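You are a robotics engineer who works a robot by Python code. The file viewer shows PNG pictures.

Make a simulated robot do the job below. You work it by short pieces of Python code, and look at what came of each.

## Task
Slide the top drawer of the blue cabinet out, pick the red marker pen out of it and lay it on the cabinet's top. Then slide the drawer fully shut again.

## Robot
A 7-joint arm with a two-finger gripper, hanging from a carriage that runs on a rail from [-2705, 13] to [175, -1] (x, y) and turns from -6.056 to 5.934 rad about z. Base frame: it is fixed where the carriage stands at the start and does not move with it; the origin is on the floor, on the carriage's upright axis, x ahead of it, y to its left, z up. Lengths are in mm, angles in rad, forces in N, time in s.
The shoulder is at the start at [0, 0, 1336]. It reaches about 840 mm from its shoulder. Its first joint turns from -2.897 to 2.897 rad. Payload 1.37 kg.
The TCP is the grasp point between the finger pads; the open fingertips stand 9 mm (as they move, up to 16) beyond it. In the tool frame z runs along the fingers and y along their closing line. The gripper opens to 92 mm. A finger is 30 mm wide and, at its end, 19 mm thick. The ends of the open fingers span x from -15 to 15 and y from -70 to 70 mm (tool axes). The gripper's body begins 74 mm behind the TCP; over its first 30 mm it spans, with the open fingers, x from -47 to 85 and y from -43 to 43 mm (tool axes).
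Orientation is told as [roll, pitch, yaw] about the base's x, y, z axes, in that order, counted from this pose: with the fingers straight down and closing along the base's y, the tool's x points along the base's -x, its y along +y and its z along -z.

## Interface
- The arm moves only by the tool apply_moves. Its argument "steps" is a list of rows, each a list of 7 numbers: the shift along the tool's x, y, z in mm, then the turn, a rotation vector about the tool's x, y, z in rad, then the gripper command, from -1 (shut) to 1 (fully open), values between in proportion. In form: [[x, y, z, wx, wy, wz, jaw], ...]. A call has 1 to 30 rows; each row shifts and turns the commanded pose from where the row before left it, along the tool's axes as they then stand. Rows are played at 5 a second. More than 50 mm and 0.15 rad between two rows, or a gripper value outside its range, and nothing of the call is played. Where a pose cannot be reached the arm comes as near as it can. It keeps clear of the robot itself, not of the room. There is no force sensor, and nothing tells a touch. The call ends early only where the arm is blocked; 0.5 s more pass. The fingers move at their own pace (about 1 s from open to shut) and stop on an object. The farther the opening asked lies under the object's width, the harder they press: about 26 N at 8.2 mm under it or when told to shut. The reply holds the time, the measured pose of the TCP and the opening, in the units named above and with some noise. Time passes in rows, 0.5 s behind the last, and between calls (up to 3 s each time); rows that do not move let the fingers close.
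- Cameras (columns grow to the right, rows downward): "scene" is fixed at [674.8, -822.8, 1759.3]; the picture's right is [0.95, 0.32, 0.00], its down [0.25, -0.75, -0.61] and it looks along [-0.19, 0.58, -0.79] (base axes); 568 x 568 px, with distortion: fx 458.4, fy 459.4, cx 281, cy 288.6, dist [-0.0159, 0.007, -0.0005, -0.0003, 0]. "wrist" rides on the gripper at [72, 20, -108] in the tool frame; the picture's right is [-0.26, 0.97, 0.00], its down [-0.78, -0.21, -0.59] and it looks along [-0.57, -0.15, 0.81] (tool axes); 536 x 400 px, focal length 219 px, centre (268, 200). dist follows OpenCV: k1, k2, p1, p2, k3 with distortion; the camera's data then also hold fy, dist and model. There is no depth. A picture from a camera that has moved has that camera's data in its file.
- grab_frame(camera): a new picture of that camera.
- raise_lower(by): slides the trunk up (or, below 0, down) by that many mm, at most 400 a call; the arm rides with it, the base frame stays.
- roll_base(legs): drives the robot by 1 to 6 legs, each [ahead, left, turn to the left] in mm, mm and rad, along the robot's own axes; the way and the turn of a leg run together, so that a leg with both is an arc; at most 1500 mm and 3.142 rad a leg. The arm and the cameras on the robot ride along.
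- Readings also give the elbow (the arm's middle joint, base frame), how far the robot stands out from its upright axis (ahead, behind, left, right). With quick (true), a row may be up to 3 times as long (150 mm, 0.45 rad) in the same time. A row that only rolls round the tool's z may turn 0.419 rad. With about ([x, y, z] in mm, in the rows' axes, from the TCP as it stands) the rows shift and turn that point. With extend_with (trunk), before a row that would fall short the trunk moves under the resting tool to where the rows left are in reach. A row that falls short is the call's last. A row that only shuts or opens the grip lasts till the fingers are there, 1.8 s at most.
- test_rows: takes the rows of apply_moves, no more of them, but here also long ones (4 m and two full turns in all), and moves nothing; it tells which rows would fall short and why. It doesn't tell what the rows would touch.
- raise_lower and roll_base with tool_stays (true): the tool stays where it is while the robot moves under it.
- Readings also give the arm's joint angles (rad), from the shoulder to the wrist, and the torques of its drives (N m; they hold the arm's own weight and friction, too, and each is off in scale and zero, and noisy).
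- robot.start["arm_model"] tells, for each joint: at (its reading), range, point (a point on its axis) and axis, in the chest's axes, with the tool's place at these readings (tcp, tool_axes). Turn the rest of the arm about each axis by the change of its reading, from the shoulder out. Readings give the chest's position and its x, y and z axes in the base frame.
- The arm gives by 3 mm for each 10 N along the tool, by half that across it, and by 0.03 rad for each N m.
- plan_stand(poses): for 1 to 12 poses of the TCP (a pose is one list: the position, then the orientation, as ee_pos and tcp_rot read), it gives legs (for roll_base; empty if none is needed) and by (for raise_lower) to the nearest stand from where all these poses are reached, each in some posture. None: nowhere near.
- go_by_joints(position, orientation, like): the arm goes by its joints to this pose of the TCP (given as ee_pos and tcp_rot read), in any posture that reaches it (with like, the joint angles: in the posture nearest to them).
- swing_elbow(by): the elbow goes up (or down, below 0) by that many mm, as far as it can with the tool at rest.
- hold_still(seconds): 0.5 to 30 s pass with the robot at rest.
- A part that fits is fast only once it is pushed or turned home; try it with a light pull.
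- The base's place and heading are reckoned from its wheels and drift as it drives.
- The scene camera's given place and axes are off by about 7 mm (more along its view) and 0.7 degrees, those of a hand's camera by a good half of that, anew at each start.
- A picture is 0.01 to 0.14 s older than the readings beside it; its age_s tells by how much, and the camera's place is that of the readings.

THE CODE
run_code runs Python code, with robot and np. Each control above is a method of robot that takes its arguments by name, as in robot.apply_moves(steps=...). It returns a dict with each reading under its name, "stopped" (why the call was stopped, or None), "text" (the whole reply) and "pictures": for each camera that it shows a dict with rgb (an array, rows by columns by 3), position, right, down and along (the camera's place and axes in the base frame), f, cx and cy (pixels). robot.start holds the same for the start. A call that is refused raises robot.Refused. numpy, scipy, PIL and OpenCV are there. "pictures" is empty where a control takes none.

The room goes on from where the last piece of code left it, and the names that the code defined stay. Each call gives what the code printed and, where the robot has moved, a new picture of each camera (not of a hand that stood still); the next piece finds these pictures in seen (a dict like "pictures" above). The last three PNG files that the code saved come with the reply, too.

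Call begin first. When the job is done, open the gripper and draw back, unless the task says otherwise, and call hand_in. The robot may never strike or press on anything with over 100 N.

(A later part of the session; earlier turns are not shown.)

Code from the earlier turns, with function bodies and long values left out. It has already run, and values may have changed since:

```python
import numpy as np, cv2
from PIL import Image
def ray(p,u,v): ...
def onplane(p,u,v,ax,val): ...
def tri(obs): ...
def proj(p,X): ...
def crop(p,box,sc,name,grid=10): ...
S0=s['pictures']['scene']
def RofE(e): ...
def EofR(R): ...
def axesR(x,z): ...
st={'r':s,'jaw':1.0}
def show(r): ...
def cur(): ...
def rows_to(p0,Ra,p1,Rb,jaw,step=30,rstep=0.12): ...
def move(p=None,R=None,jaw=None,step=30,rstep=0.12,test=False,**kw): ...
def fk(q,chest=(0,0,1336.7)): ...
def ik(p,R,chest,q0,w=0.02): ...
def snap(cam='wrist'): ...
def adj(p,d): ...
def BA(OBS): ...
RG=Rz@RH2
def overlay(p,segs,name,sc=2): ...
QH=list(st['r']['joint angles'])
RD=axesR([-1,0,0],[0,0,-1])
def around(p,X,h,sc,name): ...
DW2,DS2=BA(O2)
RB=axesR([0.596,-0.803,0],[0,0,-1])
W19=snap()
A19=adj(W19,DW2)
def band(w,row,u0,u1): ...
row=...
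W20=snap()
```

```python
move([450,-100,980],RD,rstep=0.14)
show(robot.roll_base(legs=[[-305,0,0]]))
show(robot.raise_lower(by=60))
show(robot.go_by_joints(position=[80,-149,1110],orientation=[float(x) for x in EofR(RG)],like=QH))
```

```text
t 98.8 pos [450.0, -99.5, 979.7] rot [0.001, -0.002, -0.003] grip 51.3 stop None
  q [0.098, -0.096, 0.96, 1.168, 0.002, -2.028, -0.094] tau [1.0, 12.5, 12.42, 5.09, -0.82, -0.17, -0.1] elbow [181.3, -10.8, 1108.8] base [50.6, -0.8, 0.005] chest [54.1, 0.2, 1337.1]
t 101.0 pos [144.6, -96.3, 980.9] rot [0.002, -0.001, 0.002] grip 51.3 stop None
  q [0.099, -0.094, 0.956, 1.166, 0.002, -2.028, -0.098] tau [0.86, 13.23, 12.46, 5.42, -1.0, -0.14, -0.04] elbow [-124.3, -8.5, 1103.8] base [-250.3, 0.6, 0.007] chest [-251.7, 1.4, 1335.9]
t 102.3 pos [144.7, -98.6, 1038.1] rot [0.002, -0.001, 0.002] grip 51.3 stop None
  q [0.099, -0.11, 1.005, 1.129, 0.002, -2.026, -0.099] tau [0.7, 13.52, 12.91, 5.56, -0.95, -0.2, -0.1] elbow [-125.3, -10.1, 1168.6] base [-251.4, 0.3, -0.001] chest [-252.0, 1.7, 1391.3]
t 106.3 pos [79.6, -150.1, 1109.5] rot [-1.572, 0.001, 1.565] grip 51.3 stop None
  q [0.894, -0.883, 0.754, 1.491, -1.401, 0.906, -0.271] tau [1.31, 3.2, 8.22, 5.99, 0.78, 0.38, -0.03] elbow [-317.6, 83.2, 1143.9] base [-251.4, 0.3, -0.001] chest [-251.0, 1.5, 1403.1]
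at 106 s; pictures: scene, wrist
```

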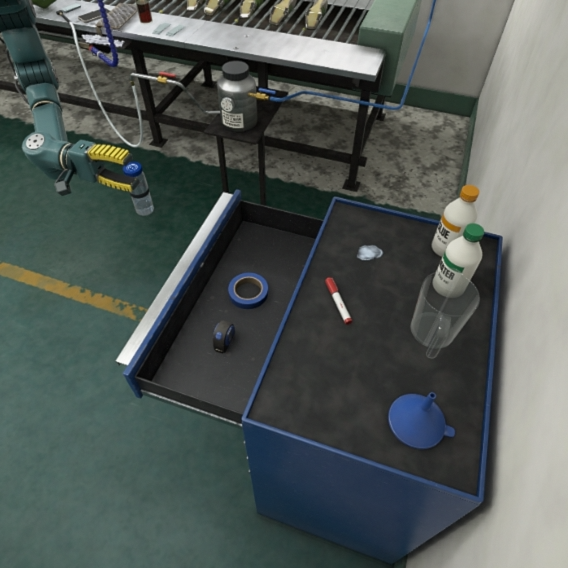

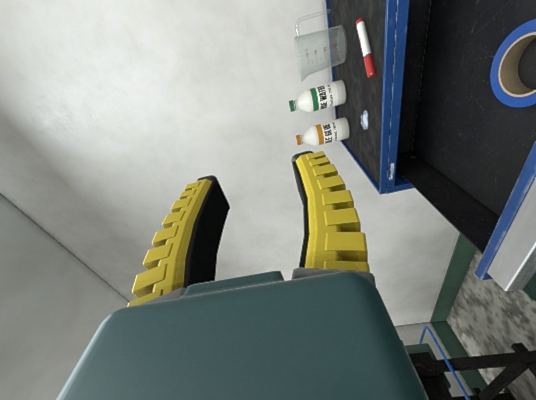

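```python
show(robot.raise_lower(by=-300))
show(robot.raise_lower(by=-45,tool_stays=True))
move([110,-149,808],RG,jaw=0.3,step=15)
W21=snap()
dx=-302.5
segs2=[((451.2+dx,157,817),(448.2+dx,-465,817)),((451.5+dx,157,794.6),(448.5+dx,-465,794.6))]
overlay(adj(W21,DW2),segs2,'a.png')
print(robot.test_rows(steps=[[0,0,20,0,0,0,0.3]]*19)['text'])
```

```text
t 110.2 pos [78.7, -148.5, 810.9] rot [-1.572, 0.001, 1.565] grip 51.3 stop None
  q [0.894, -0.876, 0.738, 1.501, -1.401, 0.904, -0.267] tau [0.84, 3.24, 7.96, 5.8, 0.93, 0.4, -0.16] elbow [-317.9, 82.4, 847.6] base [-251.4, 0.3, -0.001] chest [-251.0, 1.5, 1105.6]
t 111.7 pos [79.4, -149.1, 810.4] rot [-1.57, 0.001, 1.565] grip 51.3 stop None
  q [0.929, -0.899, 0.764, 1.62, -1.504, 0.925, -0.11] tau [1.1, 2.11, 8.77, 6.61, 0.95, 0.19, -0.07] elbow [-315.0, 86.5, 808.0] base [-251.4, 0.3, -0.001] chest [-250.9, 0.3, 1065.9]
t 112.7 pos [110.6, -148.0, 807.8] rot [-1.572, 0.001, 1.567] grip 60.1 stop None
  q [0.806, -0.826, 0.77, 1.578, -1.52, 0.803, -0.073] tau [1.12, 3.37, 9.27, 6.64, 0.83, 0.04, -0.05] elbow [-314.2, 63.7, 795.6] base [-251.4, 0.3, -0.001] chest [-251.1, 1.2, 1060.0]
every row is in reach
at 113 s; pictures: scene, wrist, a.png
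```

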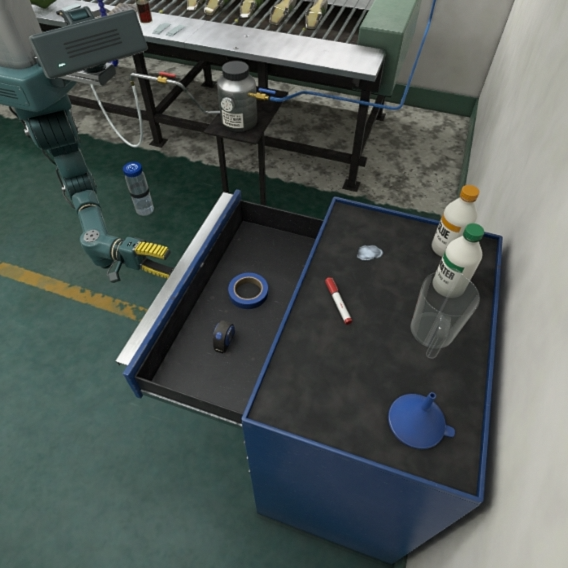

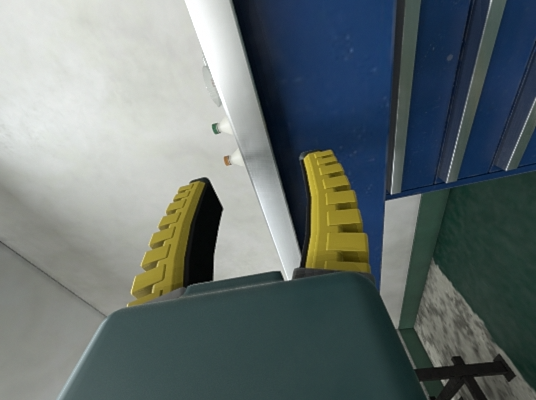

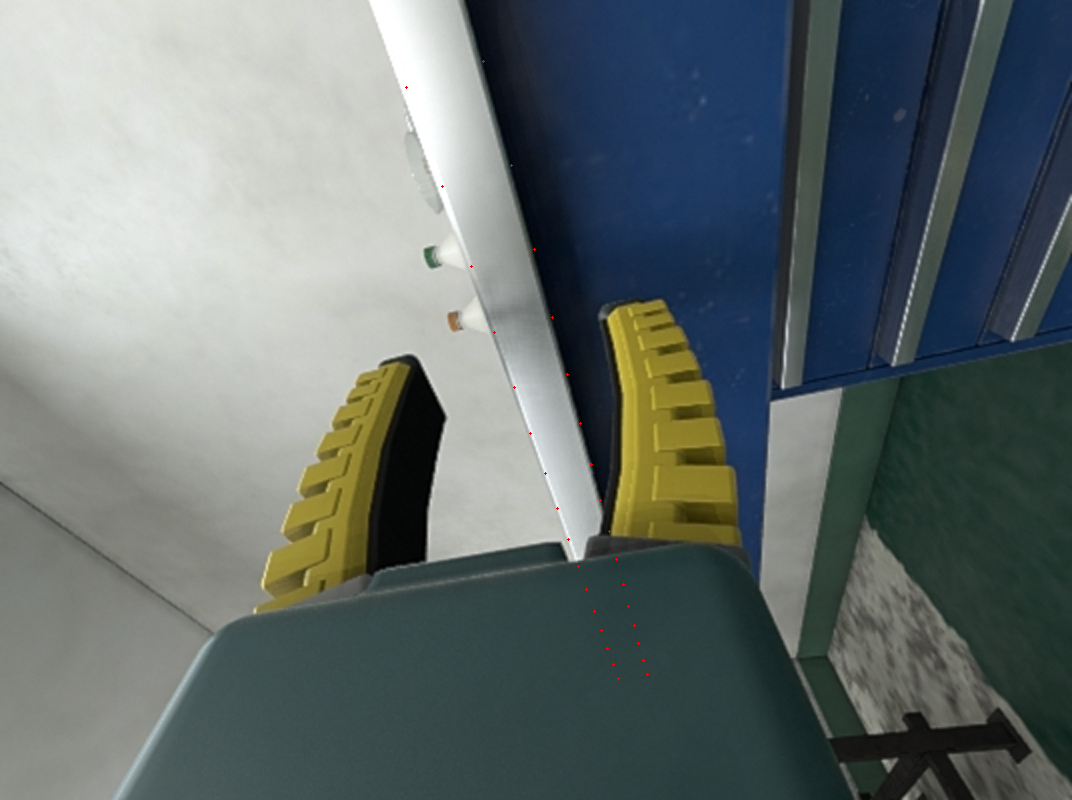

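```python
move([161,-149,810],RG,step=12)
st['jaw']=-1
show(robot.apply_moves(steps=[[0,0,0,0,0,0,-1]]*2))
show(robot.apply_moves(steps=[[0,0,5,0,0,0,-1]]*2+[[0,0,10,0,0,0,-1]]*13))
r=st['r']
if not r['stopped']:
    show(robot.apply_moves(steps=[[0,0,10,0,0,0,-1]]*13+[[0,0,5,0,0,0,-1]]*2))
```

```text
t 114.1 pos [161.9, -150.0, 810.5] rot [-1.572, 0.001, 1.565] grip 60.1 stop None
  q [0.667, -0.688, 0.785, 1.463, -1.555, 0.661, -0.019] tau [0.96, 5.58, 10.59, 6.9, 0.65, 0.01, -0.05] elbow [-291.2, 33.2, 789.7] base [-251.4, 0.3, -0.001] chest [-251.0, 1.1, 1060.0]
t 115.2 pos [162.9, -149.6, 811.9] rot [-1.593, 0.001, 1.565] grip 16.2 stop None
  q [0.656, -0.674, 0.763, 1.466, -1.513, 0.651, -0.056] tau [0.88, 5.56, 9.65, 6.48, 0.56, -0.16, -0.07] elbow [-287.9, 30.9, 783.4] base [-251.4, 0.3, -0.001] chest [-251.3, 1.3, 1060.2]
t 118.7 pos [300.3, -150.4, 812.1] rot [-1.59, 0.0, 1.567] grip 16.2 stop None
  q [0.424, -0.208, 0.679, 1.093, -1.506, 0.419, -0.063] tau [1.09, 10.69, 10.01, 4.75, 0.12, -0.35, -0.12] elbow [-187.4, -30.4, 780.7] base [-251.3, 0.3, -0.001] chest [-251.5, 1.4, 1060.2]
t 122.1 pos [438.3, -151.3, 811.7] rot [-1.589, -0.001, 1.569] grip 16.2 stop None
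  q [0.26, 0.478, 0.216, 0.757, -1.084, 0.291, -0.497] tau [1.42, 17.37, 12.14, 5.17, -0.39, -0.31, -0.01] elbow [-55.6, -49.0, 823.6] base [-251.4, 0.3, -0.001] chest [-251.5, 1.4, 1060.2]
at 122 s; pictures: scene, wrist
```

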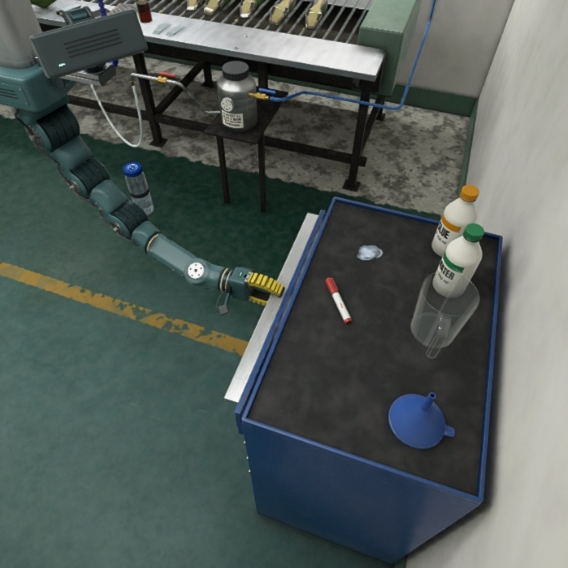

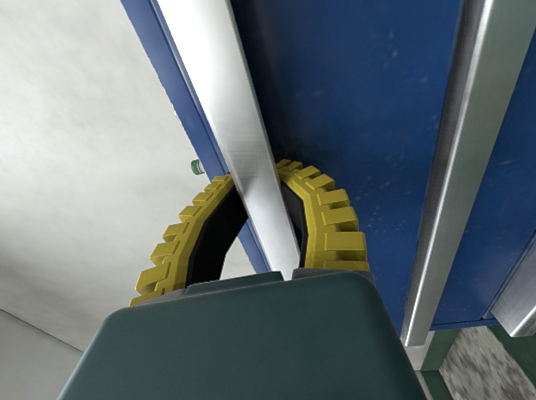

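```python
r=show(robot.apply_moves(steps=[[0,0,4,0,0,0,-1]]*5))
t0=r['joint torques'][1]
for i in range(5):
    r=show(robot.apply_moves(steps=[[0,0,3,0,0,0,-1],[0,0,0,0,0,0,-1]]))
    if r['joint torques'][1]>t0+4.5 or r['stopped']: break
W22=snap()
Image.fromarray(cv2.resize(W22['rgb'],None,fx=2,fy=2,interpolation=cv2.INTER_CUBIC)).save('a.png')
S=snap('scene');crop(S,(220,180,360,480),4,'b.png')
```

```text
t 123.4 pos [461.5, -152.3, 810.7] rot [-1.591, -0.002, 1.567] grip 15.6 stop None
  q [0.234, 0.618, 0.101, 0.696, -0.929, 0.288, -0.656] tau [1.2, 19.17, 12.24, 5.87, -0.33, 0.24, -0.09] elbow [-37.2, -48.3, 839.5] base [-251.3, 0.3, -0.001] chest [-250.8, 1.3, 1060.2]
t 123.9 pos [463.2, -152.4, 812.6] rot [-1.59, -0.001, 1.566] grip 16.0 stop None
  q [0.23, 0.641, 0.084, 0.682, -0.906, 0.29, -0.681] tau [2.14, 20.73, 13.48, 6.74, -0.15, 0.22, -0.12] elbow [-31.6, -47.8, 841.9] base [-251.4, 0.3, -0.001] chest [-251.0, 1.5, 1060.2]
t 124.4 pos [466.3, -151.7, 811.9] rot [-1.592, -0.003, 1.568] grip 15.5 stop None
  q [0.227, 0.665, 0.065, 0.672, -0.874, 0.29, -0.712] tau [2.19, 19.79, 12.64, 5.87, -0.34, 0.15, -0.05] elbow [-30.2, -48.9, 844.4] base [-251.4, 0.3, -0.001] chest [-251.5, 1.5, 1060.2]
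t 125.0 pos [468.1, -151.3, 811.9] rot [-1.59, 0.002, 1.566] grip 16.2 stop None
  q [0.223, 0.677, 0.059, 0.663, -0.862, 0.29, -0.724] tau [1.96, 19.69, 12.04, 5.1, -0.57, -0.04, -0.02] elbow [-29.6, -47.2, 842.6] base [-251.5, 0.3, -0.001] chest [-251.4, 2.1, 1060.3]
t 125.5 pos [468.4, -151.4, 812.0] rot [-1.59, 0.002, 1.566] grip 16.9 stop None
  q [0.222, 0.693, 0.049, 0.654, -0.85, 0.29, -0.738] tau [0.32, 18.57, 11.47, 4.64, -0.69, -0.48, -0.03] elbow [-24.9, -50.2, 848.2] base [-251.5, 0.3, -0.001] chest [-252.9, 1.4, 1059.8]
t 126.3 pos [469.2, -152.2, 812.7] rot [-1.59, 0.002, 1.566] grip 17.6 stop None
  q [0.22, 0.707, 0.04, 0.644, -0.834, 0.291, -0.754] tau [0.7, 18.31, 9.56, 2.74, -0.57, -0.97, -0.07] elbow [-26.4, -49.7, 850.0] base [-251.4, 0.3, -0.001] chest [-253.4, 1.6, 1059.8]
at 126 s; pictures: scene, wrist, a.png, b.png
```

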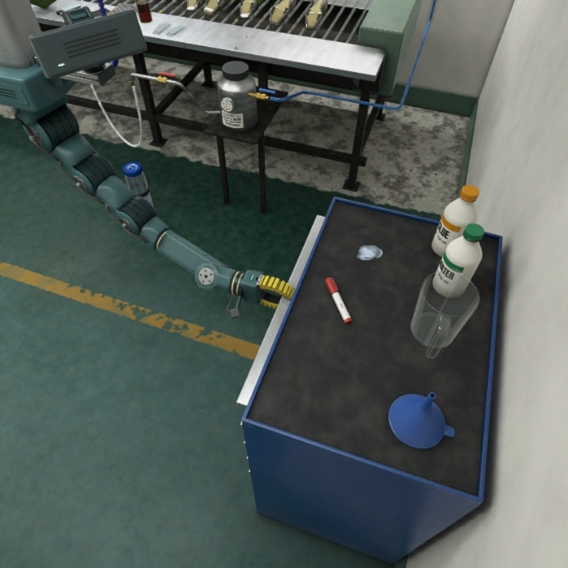

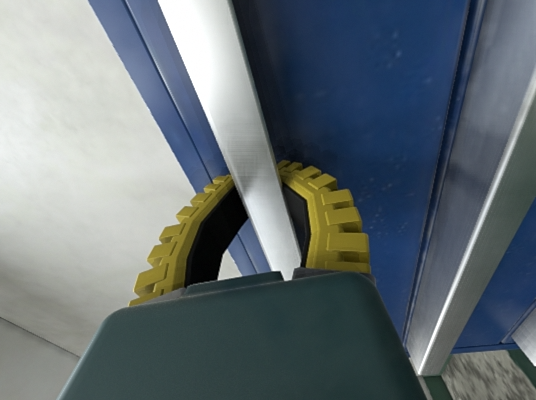

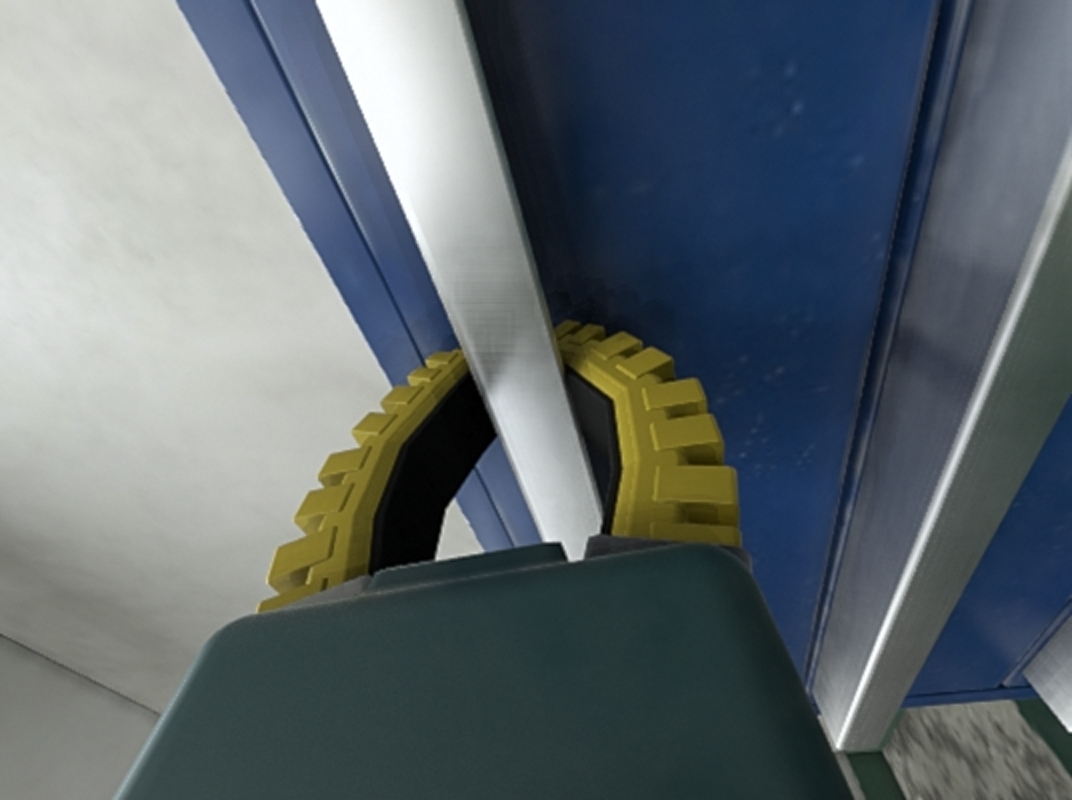

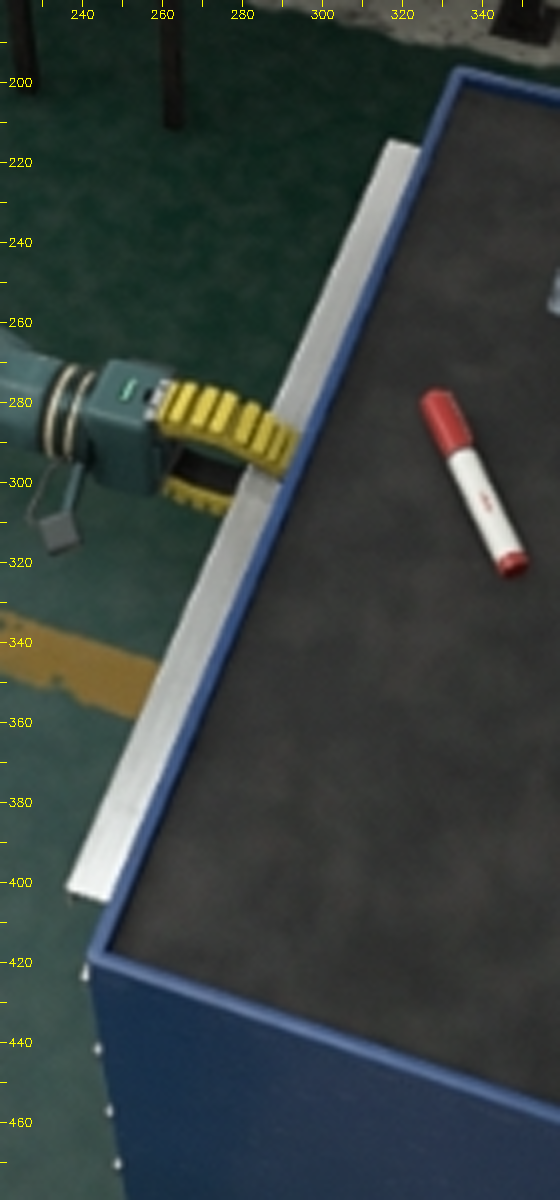

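```python
show(robot.apply_moves(steps=[[0,0,-5,0,0,0,-1],[0,0,-1,0,0,0,-0.5],[0,0,-1,0,0,0,0.0],[0,0,0,0,0,0,0.4],[0,0,0,0,0,0,0.4]]))
show(robot.apply_moves(steps=[[0,0,-10,0,0,0,0.4]]*3+[[0,0,-20,0,0,0,0.4]]*2))
move([330,20,810],RG,jaw=1.0)
show(robot.hold_still(seconds=2))
S=snap('scene');W23=snap()
def edge(p,row,u0,u1):
    g=p['rgb'][row-1:row+2,u0:u1].astype(float).mean((0,2));lo,hi=g[:3].mean(),g.max()
    i=np.argmax(g>(lo+hi)/2);return u0+i-1+((lo+hi)/2-g[i-1])/(g[i]-g[i-1])
for row,u0 in ((230,300),(280,278),(320,262),(390,232)):
    print(row,round(edge(S0,row,u0,u0+22),2),round(edge(S,row,u0,u0+22),2))
d=np.abs(S['rgb'].astype(int)-S0['rgb'].astype(int)).clip(0,85).astype(np.uint8)*3
Image.fromarray(cv2.resize(d,None,fx=1.6,fy=1.6)).save('a.png')
Image.fromarray(cv2.resize(W23['rgb'],None,fx=2,fy=2,interpolation=cv2.INTER_CUBIC)).save('b.png')
```

```text
t 127.6 pos [468.7, -150.3, 809.8] rot [-1.573, -0.003, 1.564] grip 65.0 stop None
  q [0.225, 0.674, 0.073, 0.649, -0.902, 0.278, -0.682] tau [0.89, 20.52, 13.77, 6.78, -0.42, 0.85, -0.08] elbow [-29.5, -49.2, 845.4] base [-251.4, 0.3, -0.001] chest [-251.1, 1.8, 1059.2]
t 129.2 pos [397.8, -151.4, 809.2] rot [-1.573, -0.003, 1.564] grip 65.0 stop None
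  q [0.311, 0.232, 0.431, 0.829, -1.326, 0.312, -0.251] tau [0.51, 17.3, 12.99, 6.94, 0.2, 0.34, -0.12] elbow [-100.8, -46.0, 805.5] base [-251.4, 0.3, -0.001] chest [-250.9, 1.7, 1059.2]
t 131.2 pos [329.6, 21.1, 809.9] rot [-1.573, -0.003, 1.564] grip 92.1 stop None
  q [-0.075, -0.211, 0.661, 1.129, -1.459, -0.084, -0.108] tau [1.35, 12.32, 12.12, 7.09, -0.31, 0.15, -0.09] elbow [-185.0, 6.8, 781.2] base [-251.4, 0.3, -0.001] chest [-251.0, 1.8, 1059.2]
t 133.2 pos [329.5, 20.9, 809.8] rot [-1.573, -0.003, 1.564] grip 92.1 stop None
  q [-0.073, -0.209, 0.661, 1.129, -1.461, -0.082, -0.108] tau [0.78, 12.13, 12.72, 7.01, -0.3, 0.1, -0.11] elbow [-185.0, 6.8, 781.2] base [-251.4, 0.3, -0.001] chest [-251.1, 1.8, 1059.2]
230 309.84 309.86
280 288.1 288.12
320 270.9 270.92
390 241.07 241.08
at 133 s; pictures: scene, wrist, a.png, b.png
```

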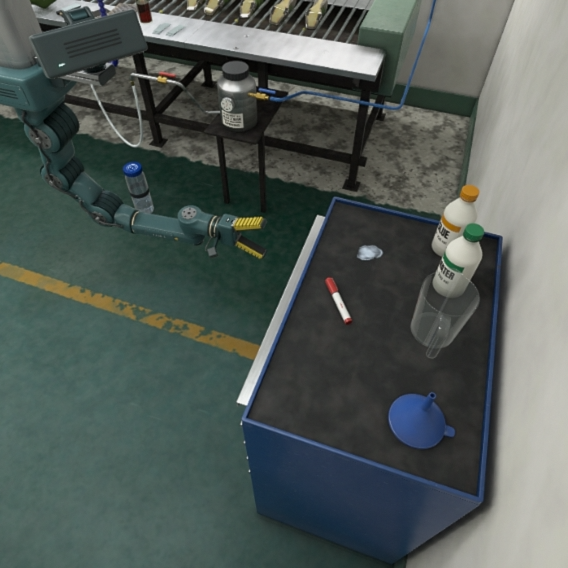

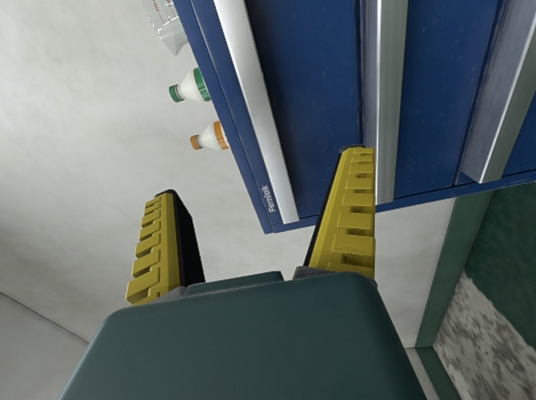

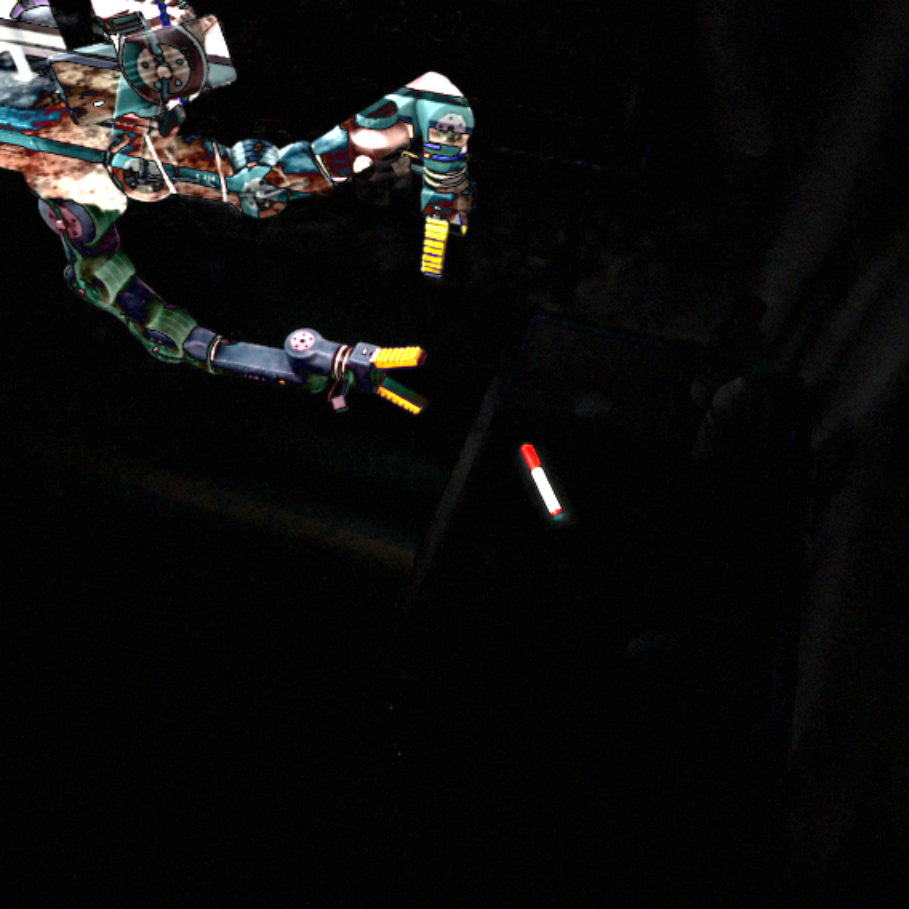

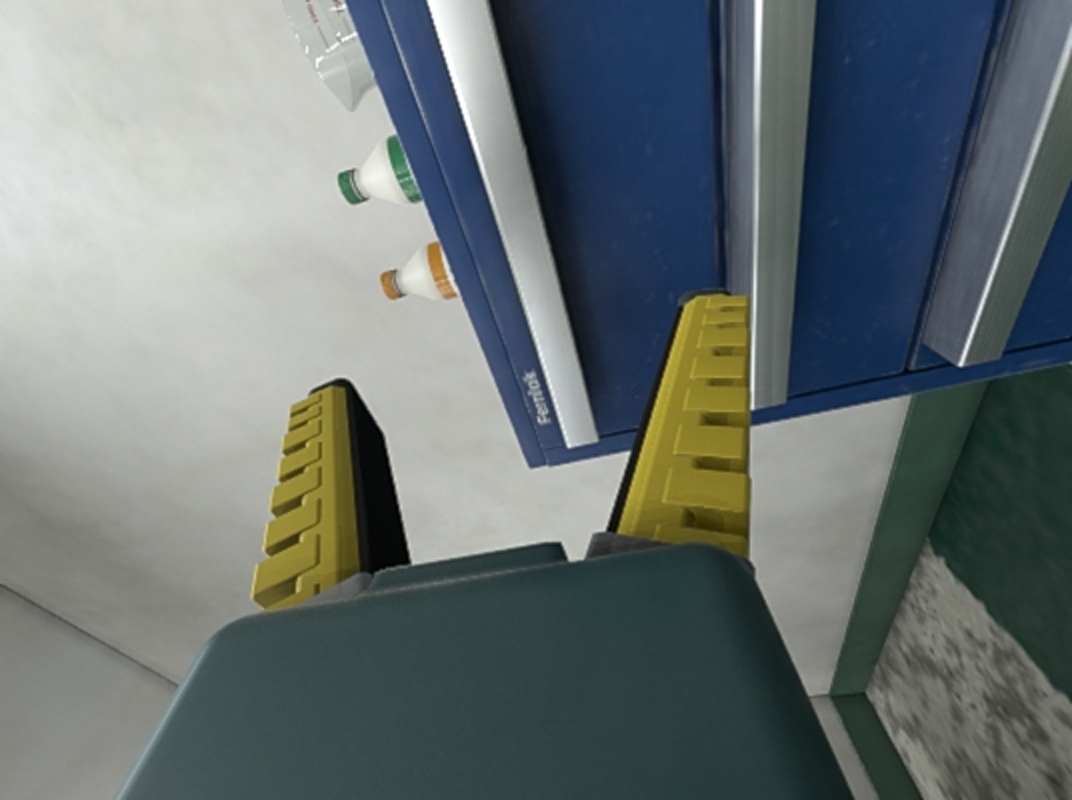

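Request:
hand_in()

```text
Handed in.
```

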